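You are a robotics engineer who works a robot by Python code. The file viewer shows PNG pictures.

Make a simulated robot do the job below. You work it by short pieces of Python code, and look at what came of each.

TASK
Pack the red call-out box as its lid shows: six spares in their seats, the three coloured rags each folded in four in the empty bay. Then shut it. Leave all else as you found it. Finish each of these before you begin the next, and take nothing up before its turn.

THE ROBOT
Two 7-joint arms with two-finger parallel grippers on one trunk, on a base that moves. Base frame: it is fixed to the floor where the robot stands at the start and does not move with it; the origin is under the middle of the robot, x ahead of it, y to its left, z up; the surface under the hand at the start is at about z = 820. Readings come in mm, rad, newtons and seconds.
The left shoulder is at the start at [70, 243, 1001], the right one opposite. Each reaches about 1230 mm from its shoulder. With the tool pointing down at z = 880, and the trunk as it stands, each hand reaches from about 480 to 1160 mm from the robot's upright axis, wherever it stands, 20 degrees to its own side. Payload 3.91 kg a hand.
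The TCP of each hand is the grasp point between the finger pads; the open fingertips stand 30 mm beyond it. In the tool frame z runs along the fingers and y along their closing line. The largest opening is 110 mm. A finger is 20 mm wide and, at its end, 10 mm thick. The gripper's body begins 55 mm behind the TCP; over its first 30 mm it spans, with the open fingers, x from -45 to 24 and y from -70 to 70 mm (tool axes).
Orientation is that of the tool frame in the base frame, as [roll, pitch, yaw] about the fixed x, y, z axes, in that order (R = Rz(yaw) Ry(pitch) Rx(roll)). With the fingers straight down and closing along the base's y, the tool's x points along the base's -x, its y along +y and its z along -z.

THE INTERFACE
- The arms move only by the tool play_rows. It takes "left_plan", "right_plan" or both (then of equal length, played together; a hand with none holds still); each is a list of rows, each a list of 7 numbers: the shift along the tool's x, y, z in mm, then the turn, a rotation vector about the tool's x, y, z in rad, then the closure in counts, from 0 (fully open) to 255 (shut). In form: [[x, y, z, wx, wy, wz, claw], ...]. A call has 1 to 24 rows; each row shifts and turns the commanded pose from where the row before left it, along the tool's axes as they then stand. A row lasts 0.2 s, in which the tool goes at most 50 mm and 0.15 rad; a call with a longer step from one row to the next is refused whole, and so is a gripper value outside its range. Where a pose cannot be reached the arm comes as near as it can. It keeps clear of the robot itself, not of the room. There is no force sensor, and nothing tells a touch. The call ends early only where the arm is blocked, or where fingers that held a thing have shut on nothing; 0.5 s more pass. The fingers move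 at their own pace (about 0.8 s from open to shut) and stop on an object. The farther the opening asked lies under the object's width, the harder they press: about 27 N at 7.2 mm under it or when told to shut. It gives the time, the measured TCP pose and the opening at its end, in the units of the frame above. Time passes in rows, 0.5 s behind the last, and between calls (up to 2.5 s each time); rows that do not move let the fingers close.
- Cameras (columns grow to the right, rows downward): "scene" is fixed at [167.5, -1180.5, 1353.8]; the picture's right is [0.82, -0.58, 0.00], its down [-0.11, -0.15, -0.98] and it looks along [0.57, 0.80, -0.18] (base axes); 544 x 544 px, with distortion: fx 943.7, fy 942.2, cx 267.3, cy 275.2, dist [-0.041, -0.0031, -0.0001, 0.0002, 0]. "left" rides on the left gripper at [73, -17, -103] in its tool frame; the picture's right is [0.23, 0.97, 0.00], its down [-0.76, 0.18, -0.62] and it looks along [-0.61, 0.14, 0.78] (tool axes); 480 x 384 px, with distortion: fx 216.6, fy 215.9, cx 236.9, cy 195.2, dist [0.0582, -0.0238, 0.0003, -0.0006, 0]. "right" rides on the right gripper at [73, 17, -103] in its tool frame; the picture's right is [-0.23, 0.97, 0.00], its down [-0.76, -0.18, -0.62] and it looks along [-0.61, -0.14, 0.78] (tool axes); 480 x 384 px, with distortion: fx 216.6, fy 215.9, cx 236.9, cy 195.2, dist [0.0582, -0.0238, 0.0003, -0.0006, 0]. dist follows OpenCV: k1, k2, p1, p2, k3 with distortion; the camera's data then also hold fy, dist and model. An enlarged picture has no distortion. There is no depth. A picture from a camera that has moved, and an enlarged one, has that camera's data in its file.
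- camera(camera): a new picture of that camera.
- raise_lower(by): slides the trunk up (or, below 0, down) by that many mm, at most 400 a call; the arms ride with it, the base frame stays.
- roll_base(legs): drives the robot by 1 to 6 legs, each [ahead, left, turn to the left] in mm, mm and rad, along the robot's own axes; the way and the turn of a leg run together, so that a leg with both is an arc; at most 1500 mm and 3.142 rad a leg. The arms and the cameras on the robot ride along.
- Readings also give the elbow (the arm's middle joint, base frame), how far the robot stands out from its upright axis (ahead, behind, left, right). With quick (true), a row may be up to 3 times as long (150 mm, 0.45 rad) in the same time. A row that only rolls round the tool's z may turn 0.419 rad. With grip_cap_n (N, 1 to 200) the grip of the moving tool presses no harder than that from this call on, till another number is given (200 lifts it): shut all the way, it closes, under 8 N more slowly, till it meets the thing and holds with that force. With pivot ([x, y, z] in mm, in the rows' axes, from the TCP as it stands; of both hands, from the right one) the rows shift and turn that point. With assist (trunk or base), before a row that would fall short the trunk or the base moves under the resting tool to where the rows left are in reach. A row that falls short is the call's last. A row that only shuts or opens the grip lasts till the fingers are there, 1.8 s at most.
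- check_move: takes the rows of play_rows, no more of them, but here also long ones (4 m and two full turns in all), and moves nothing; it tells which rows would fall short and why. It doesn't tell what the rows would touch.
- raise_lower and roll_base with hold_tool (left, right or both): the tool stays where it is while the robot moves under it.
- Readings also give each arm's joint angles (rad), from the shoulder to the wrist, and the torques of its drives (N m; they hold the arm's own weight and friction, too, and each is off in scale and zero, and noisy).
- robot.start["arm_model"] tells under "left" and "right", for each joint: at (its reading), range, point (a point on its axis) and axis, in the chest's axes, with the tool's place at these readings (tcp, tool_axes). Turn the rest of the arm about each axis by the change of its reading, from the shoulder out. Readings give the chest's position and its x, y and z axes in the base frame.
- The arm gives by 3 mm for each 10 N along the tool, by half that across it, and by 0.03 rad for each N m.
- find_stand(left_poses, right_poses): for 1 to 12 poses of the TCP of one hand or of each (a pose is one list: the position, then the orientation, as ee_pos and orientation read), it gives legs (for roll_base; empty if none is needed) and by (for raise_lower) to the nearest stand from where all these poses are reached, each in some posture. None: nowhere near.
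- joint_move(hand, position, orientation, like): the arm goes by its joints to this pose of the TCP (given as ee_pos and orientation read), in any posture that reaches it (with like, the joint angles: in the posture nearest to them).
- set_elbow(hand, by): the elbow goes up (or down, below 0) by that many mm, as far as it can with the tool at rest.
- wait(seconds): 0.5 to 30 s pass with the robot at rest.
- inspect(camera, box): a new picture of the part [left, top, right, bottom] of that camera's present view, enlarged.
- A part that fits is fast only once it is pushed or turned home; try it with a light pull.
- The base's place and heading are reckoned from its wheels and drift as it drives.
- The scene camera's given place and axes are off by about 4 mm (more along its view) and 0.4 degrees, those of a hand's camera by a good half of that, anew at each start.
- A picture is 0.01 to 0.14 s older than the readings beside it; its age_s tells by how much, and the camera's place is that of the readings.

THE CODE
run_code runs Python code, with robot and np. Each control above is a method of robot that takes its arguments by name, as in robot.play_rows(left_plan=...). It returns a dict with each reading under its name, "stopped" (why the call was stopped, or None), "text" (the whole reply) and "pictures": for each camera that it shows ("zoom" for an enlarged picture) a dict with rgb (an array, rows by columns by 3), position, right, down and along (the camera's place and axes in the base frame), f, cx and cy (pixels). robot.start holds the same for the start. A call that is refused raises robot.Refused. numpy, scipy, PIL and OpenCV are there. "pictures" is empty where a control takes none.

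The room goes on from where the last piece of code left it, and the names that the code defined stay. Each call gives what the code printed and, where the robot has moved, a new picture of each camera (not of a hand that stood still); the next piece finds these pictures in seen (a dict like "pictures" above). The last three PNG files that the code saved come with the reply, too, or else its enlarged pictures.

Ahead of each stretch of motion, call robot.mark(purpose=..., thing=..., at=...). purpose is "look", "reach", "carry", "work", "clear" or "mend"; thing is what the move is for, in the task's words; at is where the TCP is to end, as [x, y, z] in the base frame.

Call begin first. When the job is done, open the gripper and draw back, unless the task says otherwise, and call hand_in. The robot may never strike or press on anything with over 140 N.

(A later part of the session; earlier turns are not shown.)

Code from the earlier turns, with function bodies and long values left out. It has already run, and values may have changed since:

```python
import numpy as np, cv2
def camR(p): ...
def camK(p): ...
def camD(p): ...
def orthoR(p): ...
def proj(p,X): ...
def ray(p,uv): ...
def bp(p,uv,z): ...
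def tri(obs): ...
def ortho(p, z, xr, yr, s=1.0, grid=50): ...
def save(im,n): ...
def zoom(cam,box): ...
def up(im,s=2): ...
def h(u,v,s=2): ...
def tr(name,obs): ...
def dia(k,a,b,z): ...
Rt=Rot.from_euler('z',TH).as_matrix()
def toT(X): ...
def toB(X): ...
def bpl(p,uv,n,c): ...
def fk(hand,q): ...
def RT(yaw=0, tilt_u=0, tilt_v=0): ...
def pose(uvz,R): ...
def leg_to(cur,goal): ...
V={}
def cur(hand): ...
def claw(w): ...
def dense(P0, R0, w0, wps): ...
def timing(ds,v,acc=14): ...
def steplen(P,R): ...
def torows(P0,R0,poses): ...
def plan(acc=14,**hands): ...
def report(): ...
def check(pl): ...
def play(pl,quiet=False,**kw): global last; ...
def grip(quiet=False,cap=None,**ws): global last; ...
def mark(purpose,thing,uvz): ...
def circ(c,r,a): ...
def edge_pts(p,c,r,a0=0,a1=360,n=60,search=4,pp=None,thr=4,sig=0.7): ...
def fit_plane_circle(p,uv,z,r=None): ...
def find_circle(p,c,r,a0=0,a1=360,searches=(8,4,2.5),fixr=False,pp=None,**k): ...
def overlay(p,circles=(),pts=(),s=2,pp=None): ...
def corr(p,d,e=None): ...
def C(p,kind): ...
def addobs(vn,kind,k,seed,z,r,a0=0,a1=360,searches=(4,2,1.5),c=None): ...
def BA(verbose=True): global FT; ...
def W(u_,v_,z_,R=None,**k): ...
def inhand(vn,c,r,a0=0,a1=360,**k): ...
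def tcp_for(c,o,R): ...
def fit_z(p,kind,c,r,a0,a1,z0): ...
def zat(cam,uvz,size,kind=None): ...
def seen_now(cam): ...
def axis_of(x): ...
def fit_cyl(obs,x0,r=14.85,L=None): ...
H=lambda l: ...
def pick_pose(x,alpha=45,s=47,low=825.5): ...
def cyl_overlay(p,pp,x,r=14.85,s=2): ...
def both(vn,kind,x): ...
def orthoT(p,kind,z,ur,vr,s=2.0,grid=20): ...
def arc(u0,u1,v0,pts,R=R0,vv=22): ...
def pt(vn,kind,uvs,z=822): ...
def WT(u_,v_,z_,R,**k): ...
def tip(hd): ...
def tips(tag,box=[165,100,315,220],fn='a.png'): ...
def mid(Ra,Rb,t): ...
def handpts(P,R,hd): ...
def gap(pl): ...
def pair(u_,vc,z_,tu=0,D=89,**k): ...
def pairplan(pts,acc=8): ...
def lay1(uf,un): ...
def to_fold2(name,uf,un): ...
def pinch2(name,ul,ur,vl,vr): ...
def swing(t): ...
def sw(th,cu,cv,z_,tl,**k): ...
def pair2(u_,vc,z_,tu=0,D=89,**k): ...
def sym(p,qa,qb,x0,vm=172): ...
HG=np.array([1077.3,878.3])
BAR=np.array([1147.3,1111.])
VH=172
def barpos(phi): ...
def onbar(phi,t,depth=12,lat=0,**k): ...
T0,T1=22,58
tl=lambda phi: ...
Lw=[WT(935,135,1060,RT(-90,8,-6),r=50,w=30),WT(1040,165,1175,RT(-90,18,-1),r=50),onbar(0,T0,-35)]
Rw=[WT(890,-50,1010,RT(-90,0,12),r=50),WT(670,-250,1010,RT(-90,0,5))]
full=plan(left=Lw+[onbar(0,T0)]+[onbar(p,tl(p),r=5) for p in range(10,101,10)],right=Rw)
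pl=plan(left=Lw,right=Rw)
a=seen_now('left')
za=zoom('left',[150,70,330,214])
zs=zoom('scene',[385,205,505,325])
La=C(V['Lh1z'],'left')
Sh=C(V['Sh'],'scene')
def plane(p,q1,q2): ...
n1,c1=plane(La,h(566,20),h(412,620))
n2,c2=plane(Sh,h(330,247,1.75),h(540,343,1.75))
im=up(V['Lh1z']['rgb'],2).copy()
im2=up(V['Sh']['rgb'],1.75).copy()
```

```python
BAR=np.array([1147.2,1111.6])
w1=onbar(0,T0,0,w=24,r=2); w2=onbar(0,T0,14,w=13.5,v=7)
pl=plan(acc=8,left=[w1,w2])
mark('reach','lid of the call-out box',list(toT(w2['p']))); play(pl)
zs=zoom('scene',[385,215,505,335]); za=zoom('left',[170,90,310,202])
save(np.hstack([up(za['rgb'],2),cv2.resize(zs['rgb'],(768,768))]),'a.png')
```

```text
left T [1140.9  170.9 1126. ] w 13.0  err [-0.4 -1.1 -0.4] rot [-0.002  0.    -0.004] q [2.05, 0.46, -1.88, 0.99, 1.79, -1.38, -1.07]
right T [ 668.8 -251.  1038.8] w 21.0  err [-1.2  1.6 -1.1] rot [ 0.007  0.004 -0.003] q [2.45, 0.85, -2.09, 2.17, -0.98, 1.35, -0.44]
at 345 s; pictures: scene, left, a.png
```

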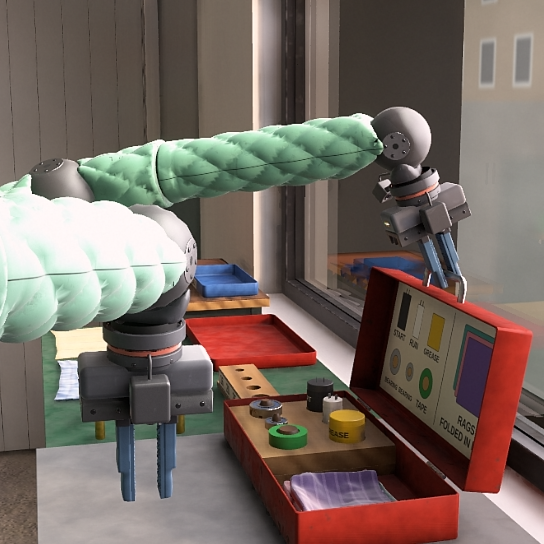

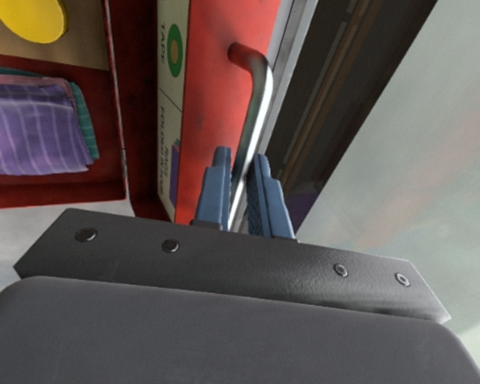

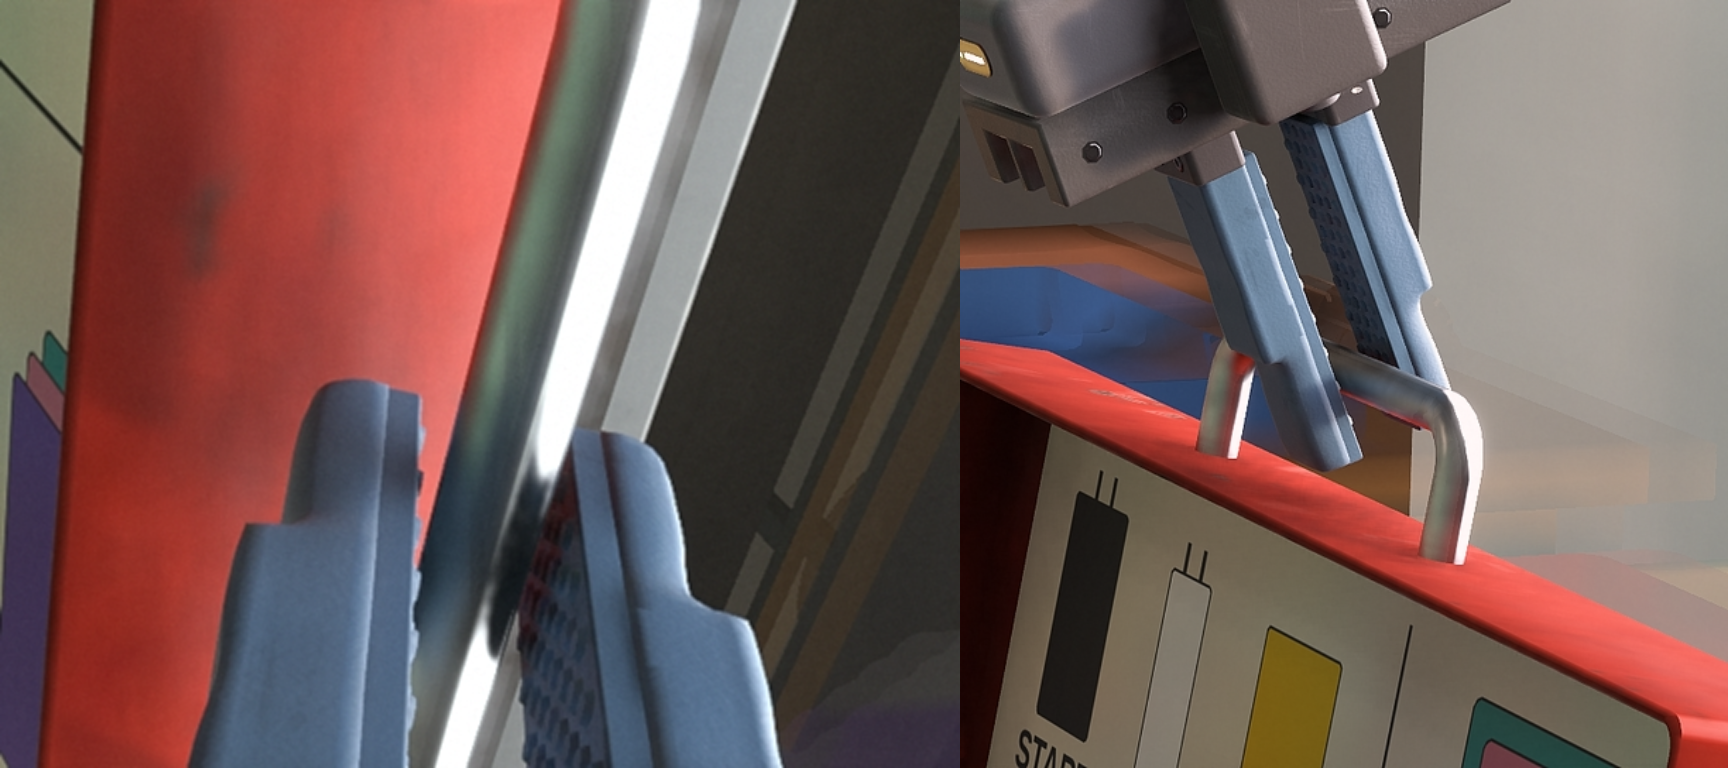

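```python
V['S_before']=zoom('scene',[215,380,475,544])
pl=plan(acc=6,left=[onbar(p,tl(p),14,r=6,v=16) for p in (5,10,15,20,25)])
mark('work','lid of the call-out box',list(toT(onbar(99.8,T1,14)['p']))); play(pl)
zs=zoom('scene',[215,380,475,544]); z2=zoom('scene',[300,200,460,360])
save(np.hstack([up(V['S_before']['rgb'],1.3),up(zs['rgb'],1.3),up(z2['rgb'],1.3)]),'a.png')
```

```text
left T [1035.8  170.3 1133.4] w 13.0  err [ 0.7 -1.7 -0.3] rot [ 0.002 -0.003 -0.005] q [2.15, 0.65, -1.91, 1.41, 1.71, -1.33, -0.85]
right T [ 668.9 -250.5 1038.6] w 21.0  err [-1.1  2.1 -1.3] rot [ 0.007  0.004 -0.003] q [2.44, 0.85, -2.09, 2.17, -0.98, 1.35, -0.44]
at 348 s; pictures: scene, left
```

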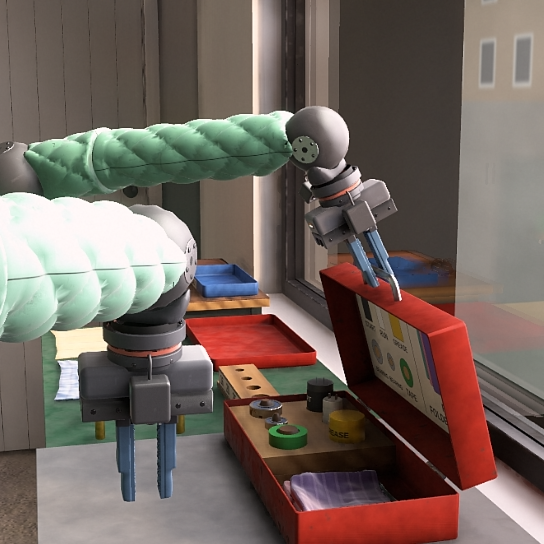

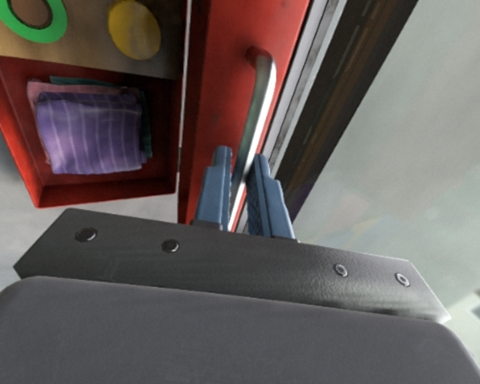

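```python
phs=list(range(30,91,5))+[95]
pl=plan(acc=6,left=[onbar(p,tl(p),14,r=6,v=(24 if p<85 else 14)) for p in phs]); check(pl)
play(pl)
zs=zoom('scene',[205,280,469,544]); za=seen_now('left')
save(np.hstack([up(za['rgb'],2),cv2.resize(zs['rgb'],(768,768))]),'d.png')
```

```text
19 rows; every row is in reach
left T [825.9 172.5 935.3] w 13.5  err [ 0.2  0.5 -1.4] rot [-0.003  0.001 -0.003] q [2.09, 1.02, -2.06, 2.28, 0.75, -1.13, -0.06]
right T [ 668.9 -249.6 1038.7] w 21.0  err [-1.1  3.  -1.2] rot [ 0.006  0.004 -0.003] q [2.44, 0.85, -2.09, 2.17, -0.98, 1.35, -0.45]
at 352 s; pictures: scene, left, d.png
```

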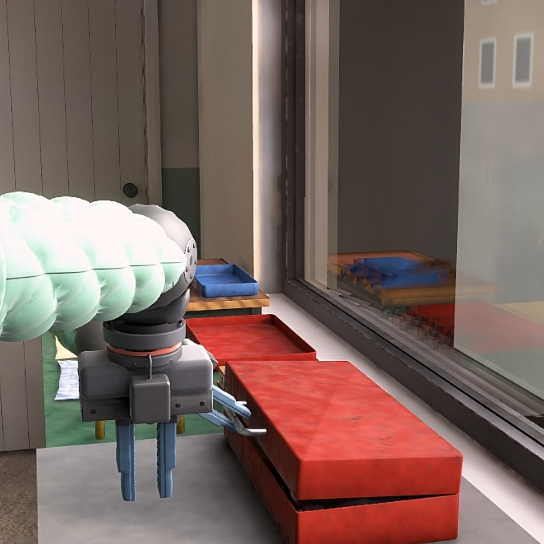

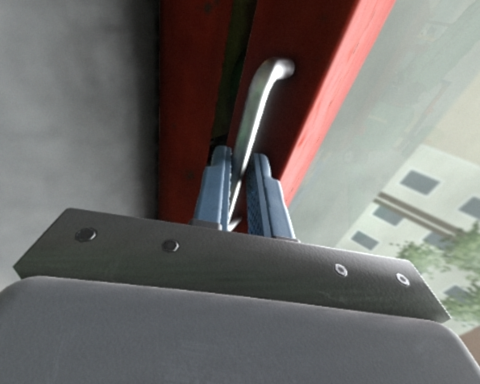

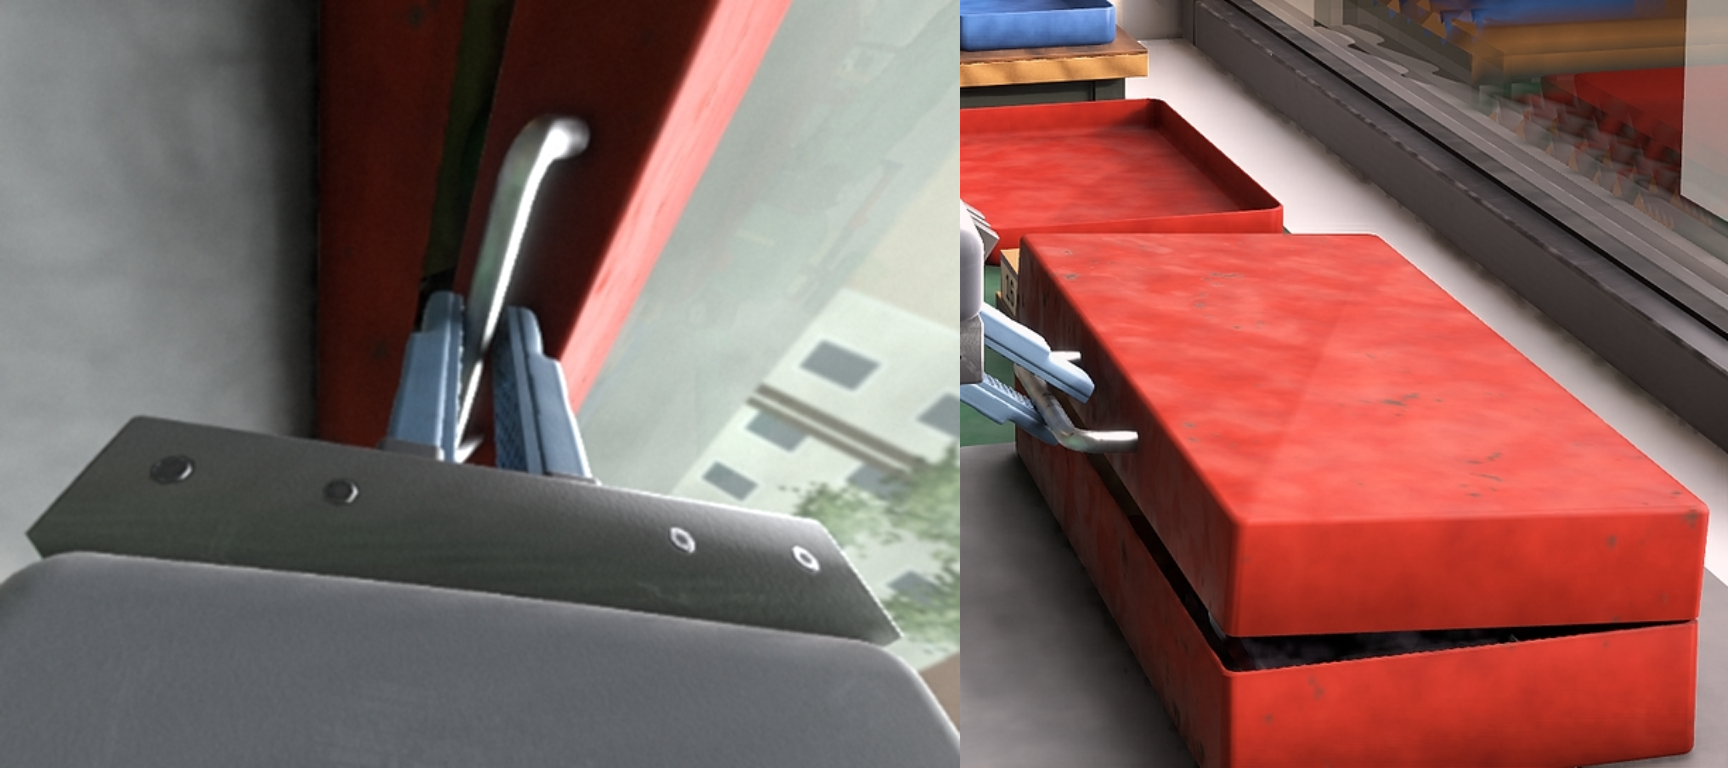

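```python
pl=plan(acc=4,left=[onbar(98,tl(98),14,r=2,v=7),onbar(100.5,T1,14,v=4)])
play(pl)
zs=zoom('scene',[205,280,469,544]); z2=zoom('scene',[270,460,354,544]); za=zoom('left',[130,0,350,176])
save(np.hstack([cv2.resize(za['rgb'],(800,640)),cv2.resize(zs['rgb'],(640,640)),cv2.resize(z2['rgb'],(640,640))]),'e.png')
```

```text
left T [822.6 171.7 913.7] w 13.5  err [ 1.  -0.3  0.7] rot [-0.004  0.004 -0.002] q [2.05, 1.03, -2.08, 2.3, 0.64, -1.13, 0.0]
right T [ 668.7 -249.8 1038.7] w 21.0  err [-1.3  2.8 -1.2] rot [ 0.006  0.004 -0.003] q [2.44, 0.85, -2.09, 2.16, -0.98, 1.35, -0.45]
at 354 s; pictures: scene, left
```

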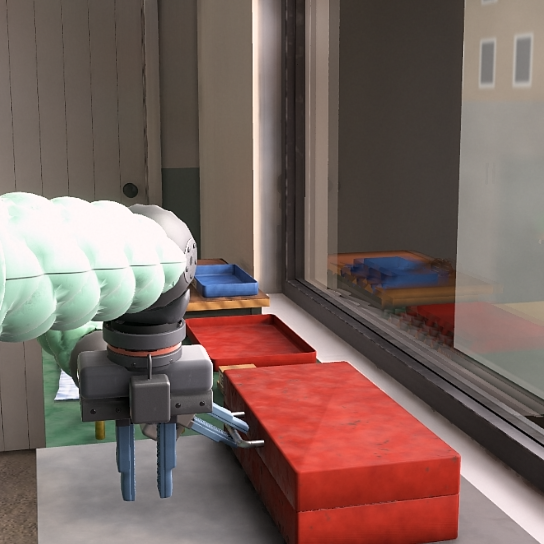

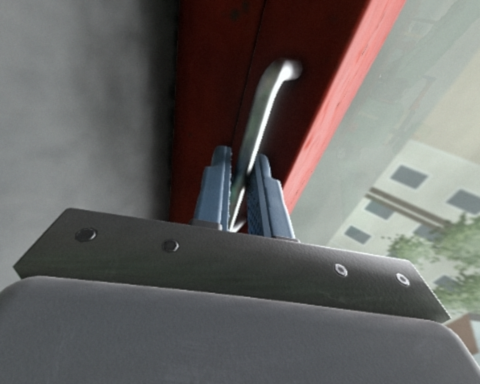

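```python
z2=zoom('scene',[270,460,354,544]); z3=zoom('scene',[390,460,474,544]); za=zoom('left',[190,0,330,112])
save(np.hstack([cv2.resize(za['rgb'],(680,544)),z2['rgb'],z3['rgb']]),'f.png')
```

```text
at 354 s; pictures: f.png
```

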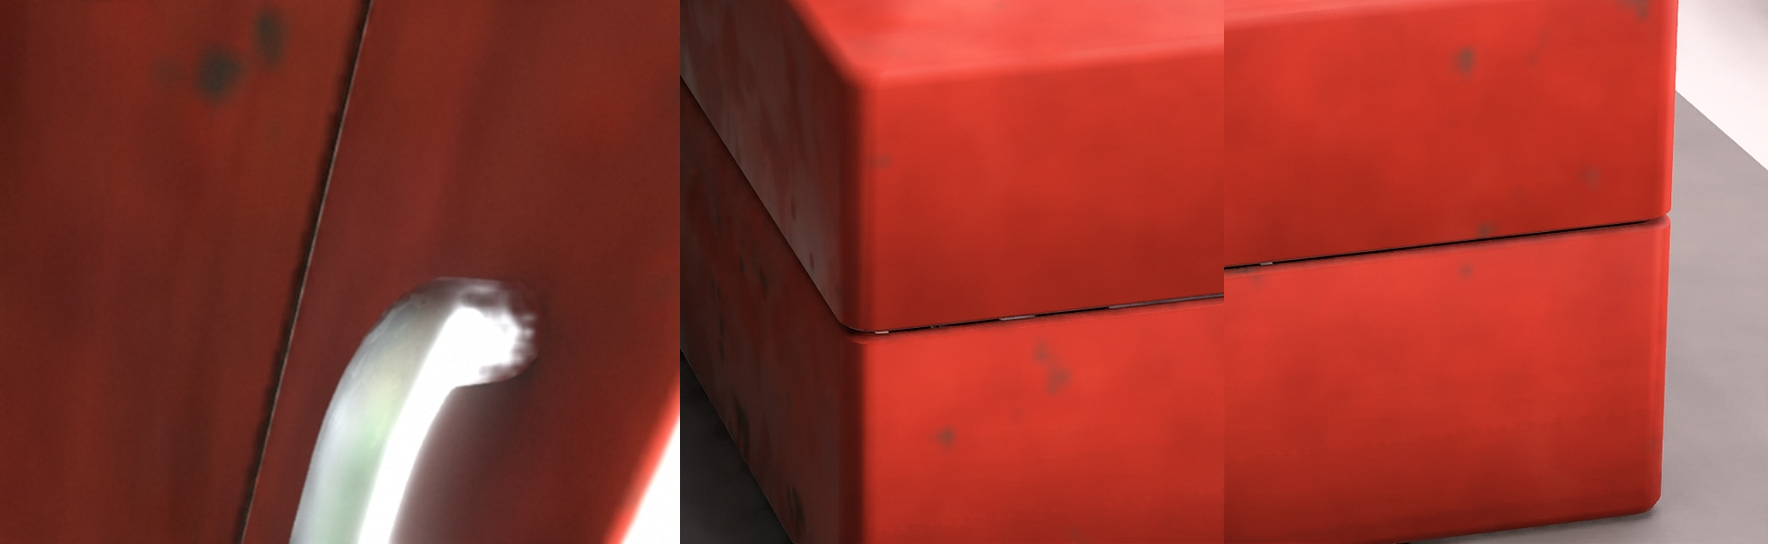

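```python
pl=plan(acc=8,left=[onbar(100,T1,12,w=22,v=1.5,r=0.5),onbar(100,T1,-25,w=26,r=15,v=16),WT(745,180,1000,RT(-90,42,0),w=60)]); check(pl); print(gap(pl).min())
mark('clear','lid of the call-out box',list(toT(pl['left'][1][-1][0]))); play(pl)
z1=zoom('scene',[205,280,469,544]); z2=zoom('scene',[270,460,354,544]); z3=zoom('scene',[390,460,474,544])
save(np.hstack([z1['rgb'],z2['rgb'],z3['rgb']]),'g.png')
s0=robot.start['pictures']['scene']['rgb']; s1=seen_now('scene')['rgb']
save(np.hstack([up(s0,1.6),up(s1,1.6)]),'h.png')
```

```text
12 rows; every row is in reach
300.0
left T [ 725.3  179.9 1020.8] w 58.5  err [ 0.4 -0.1 -1.5] rot [-0.005 -0.002 -0.007] q [2.31, 1.1, -1.99, 2.37, 1.26, -1.28, -0.25]
right T [ 668.8 -249.8 1038.7] w 21.0  err [-1.2  2.8 -1.2] rot [ 0.006  0.006 -0.003] q [2.44, 0.85, -2.09, 2.16, -0.98, 1.35, -0.45]
at 357 s; pictures: scene, left, g.png, h.png
```

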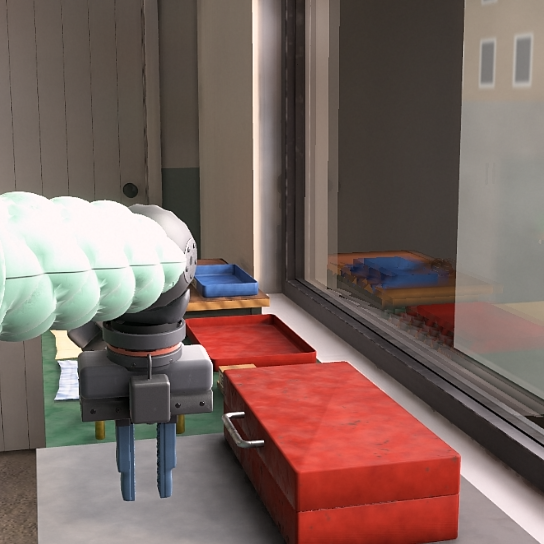

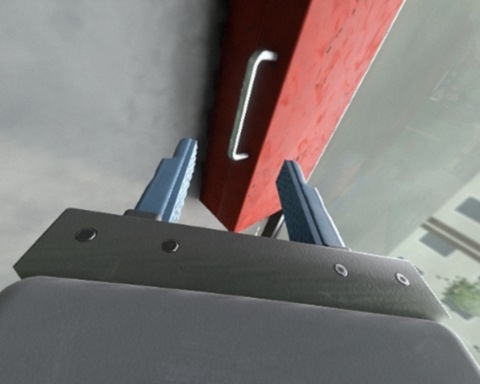

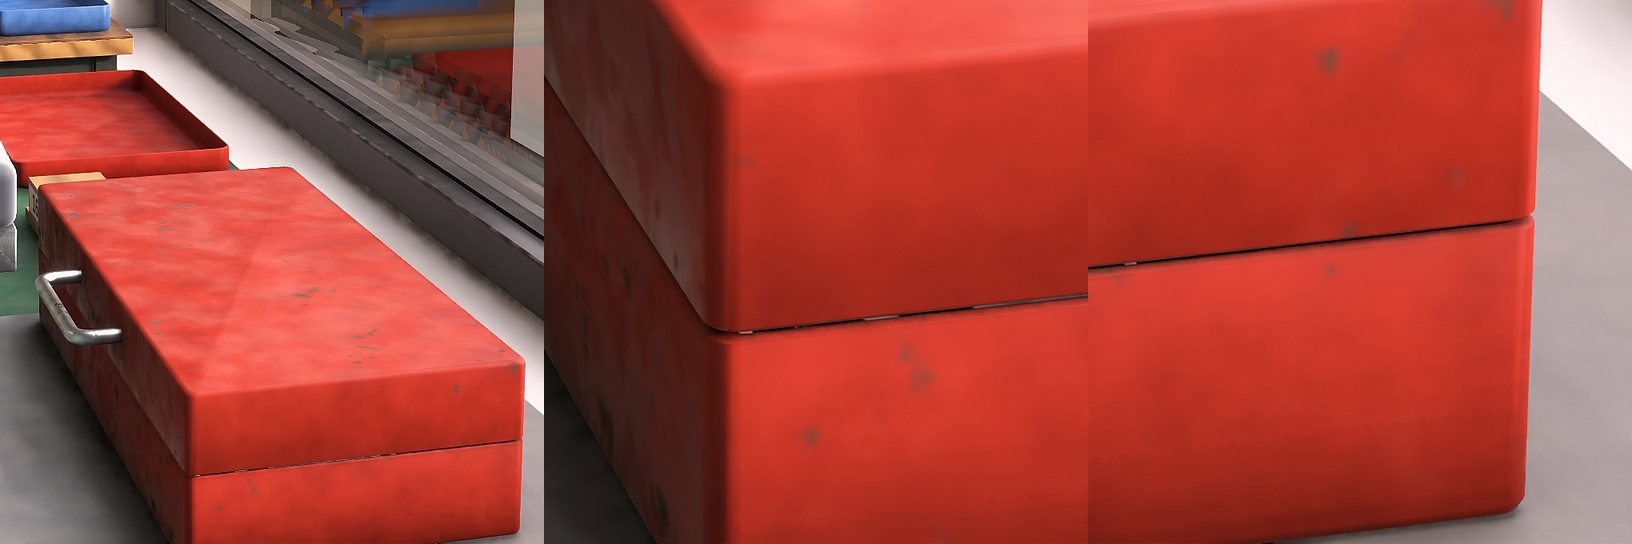

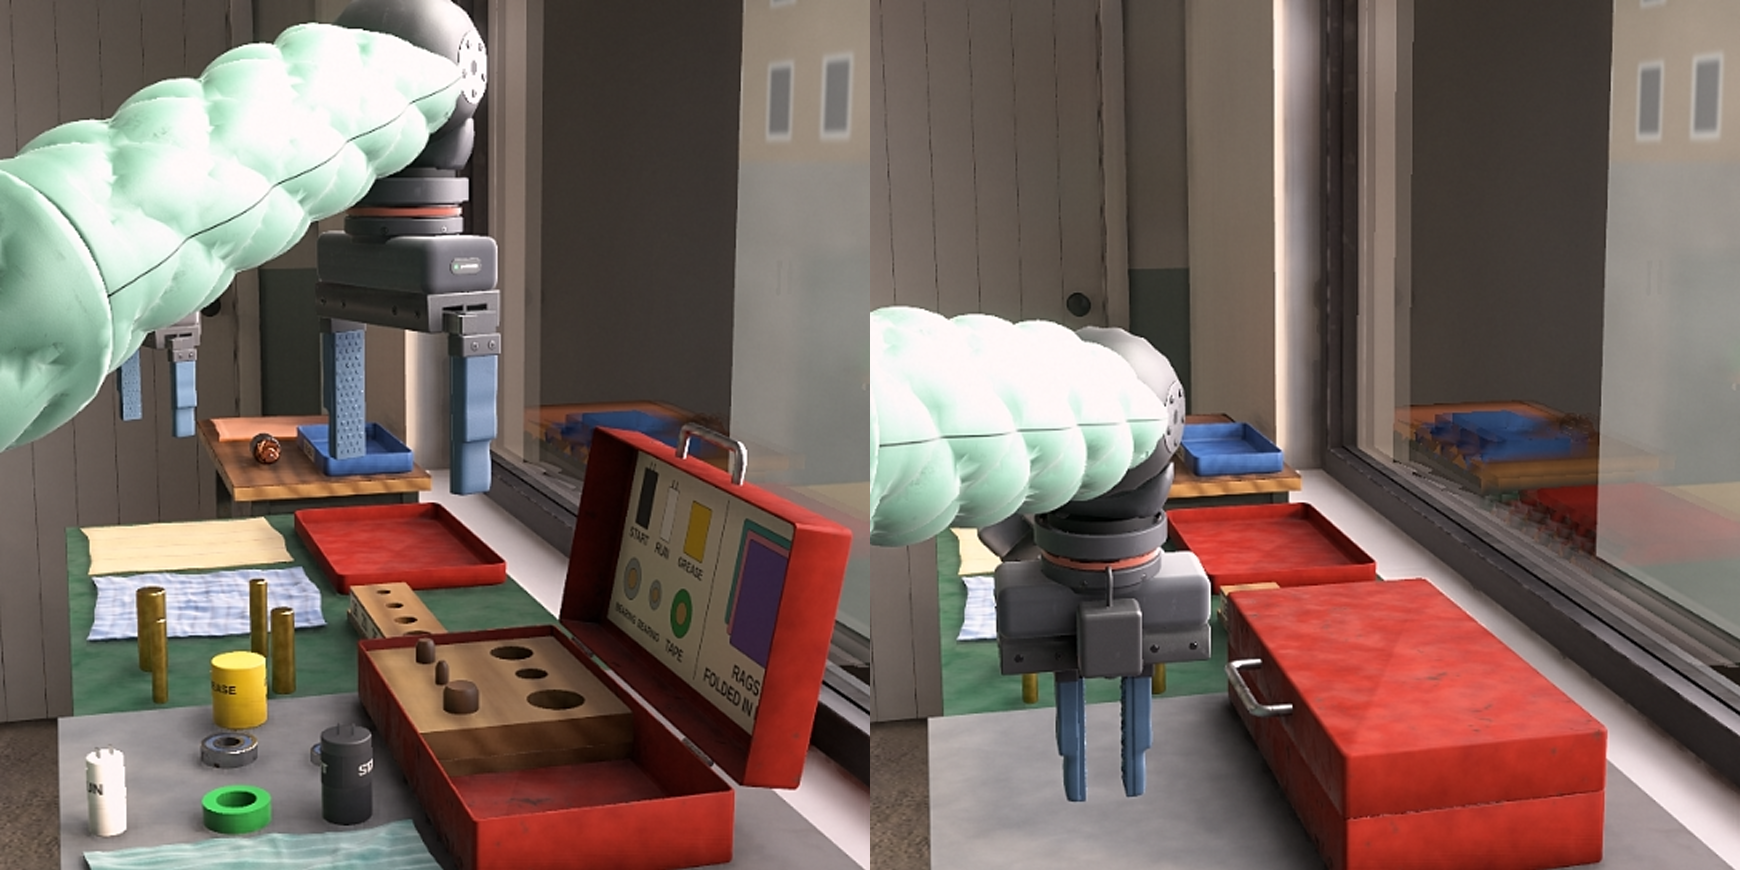

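Request:
hand_in()

```text
Handed in.
```

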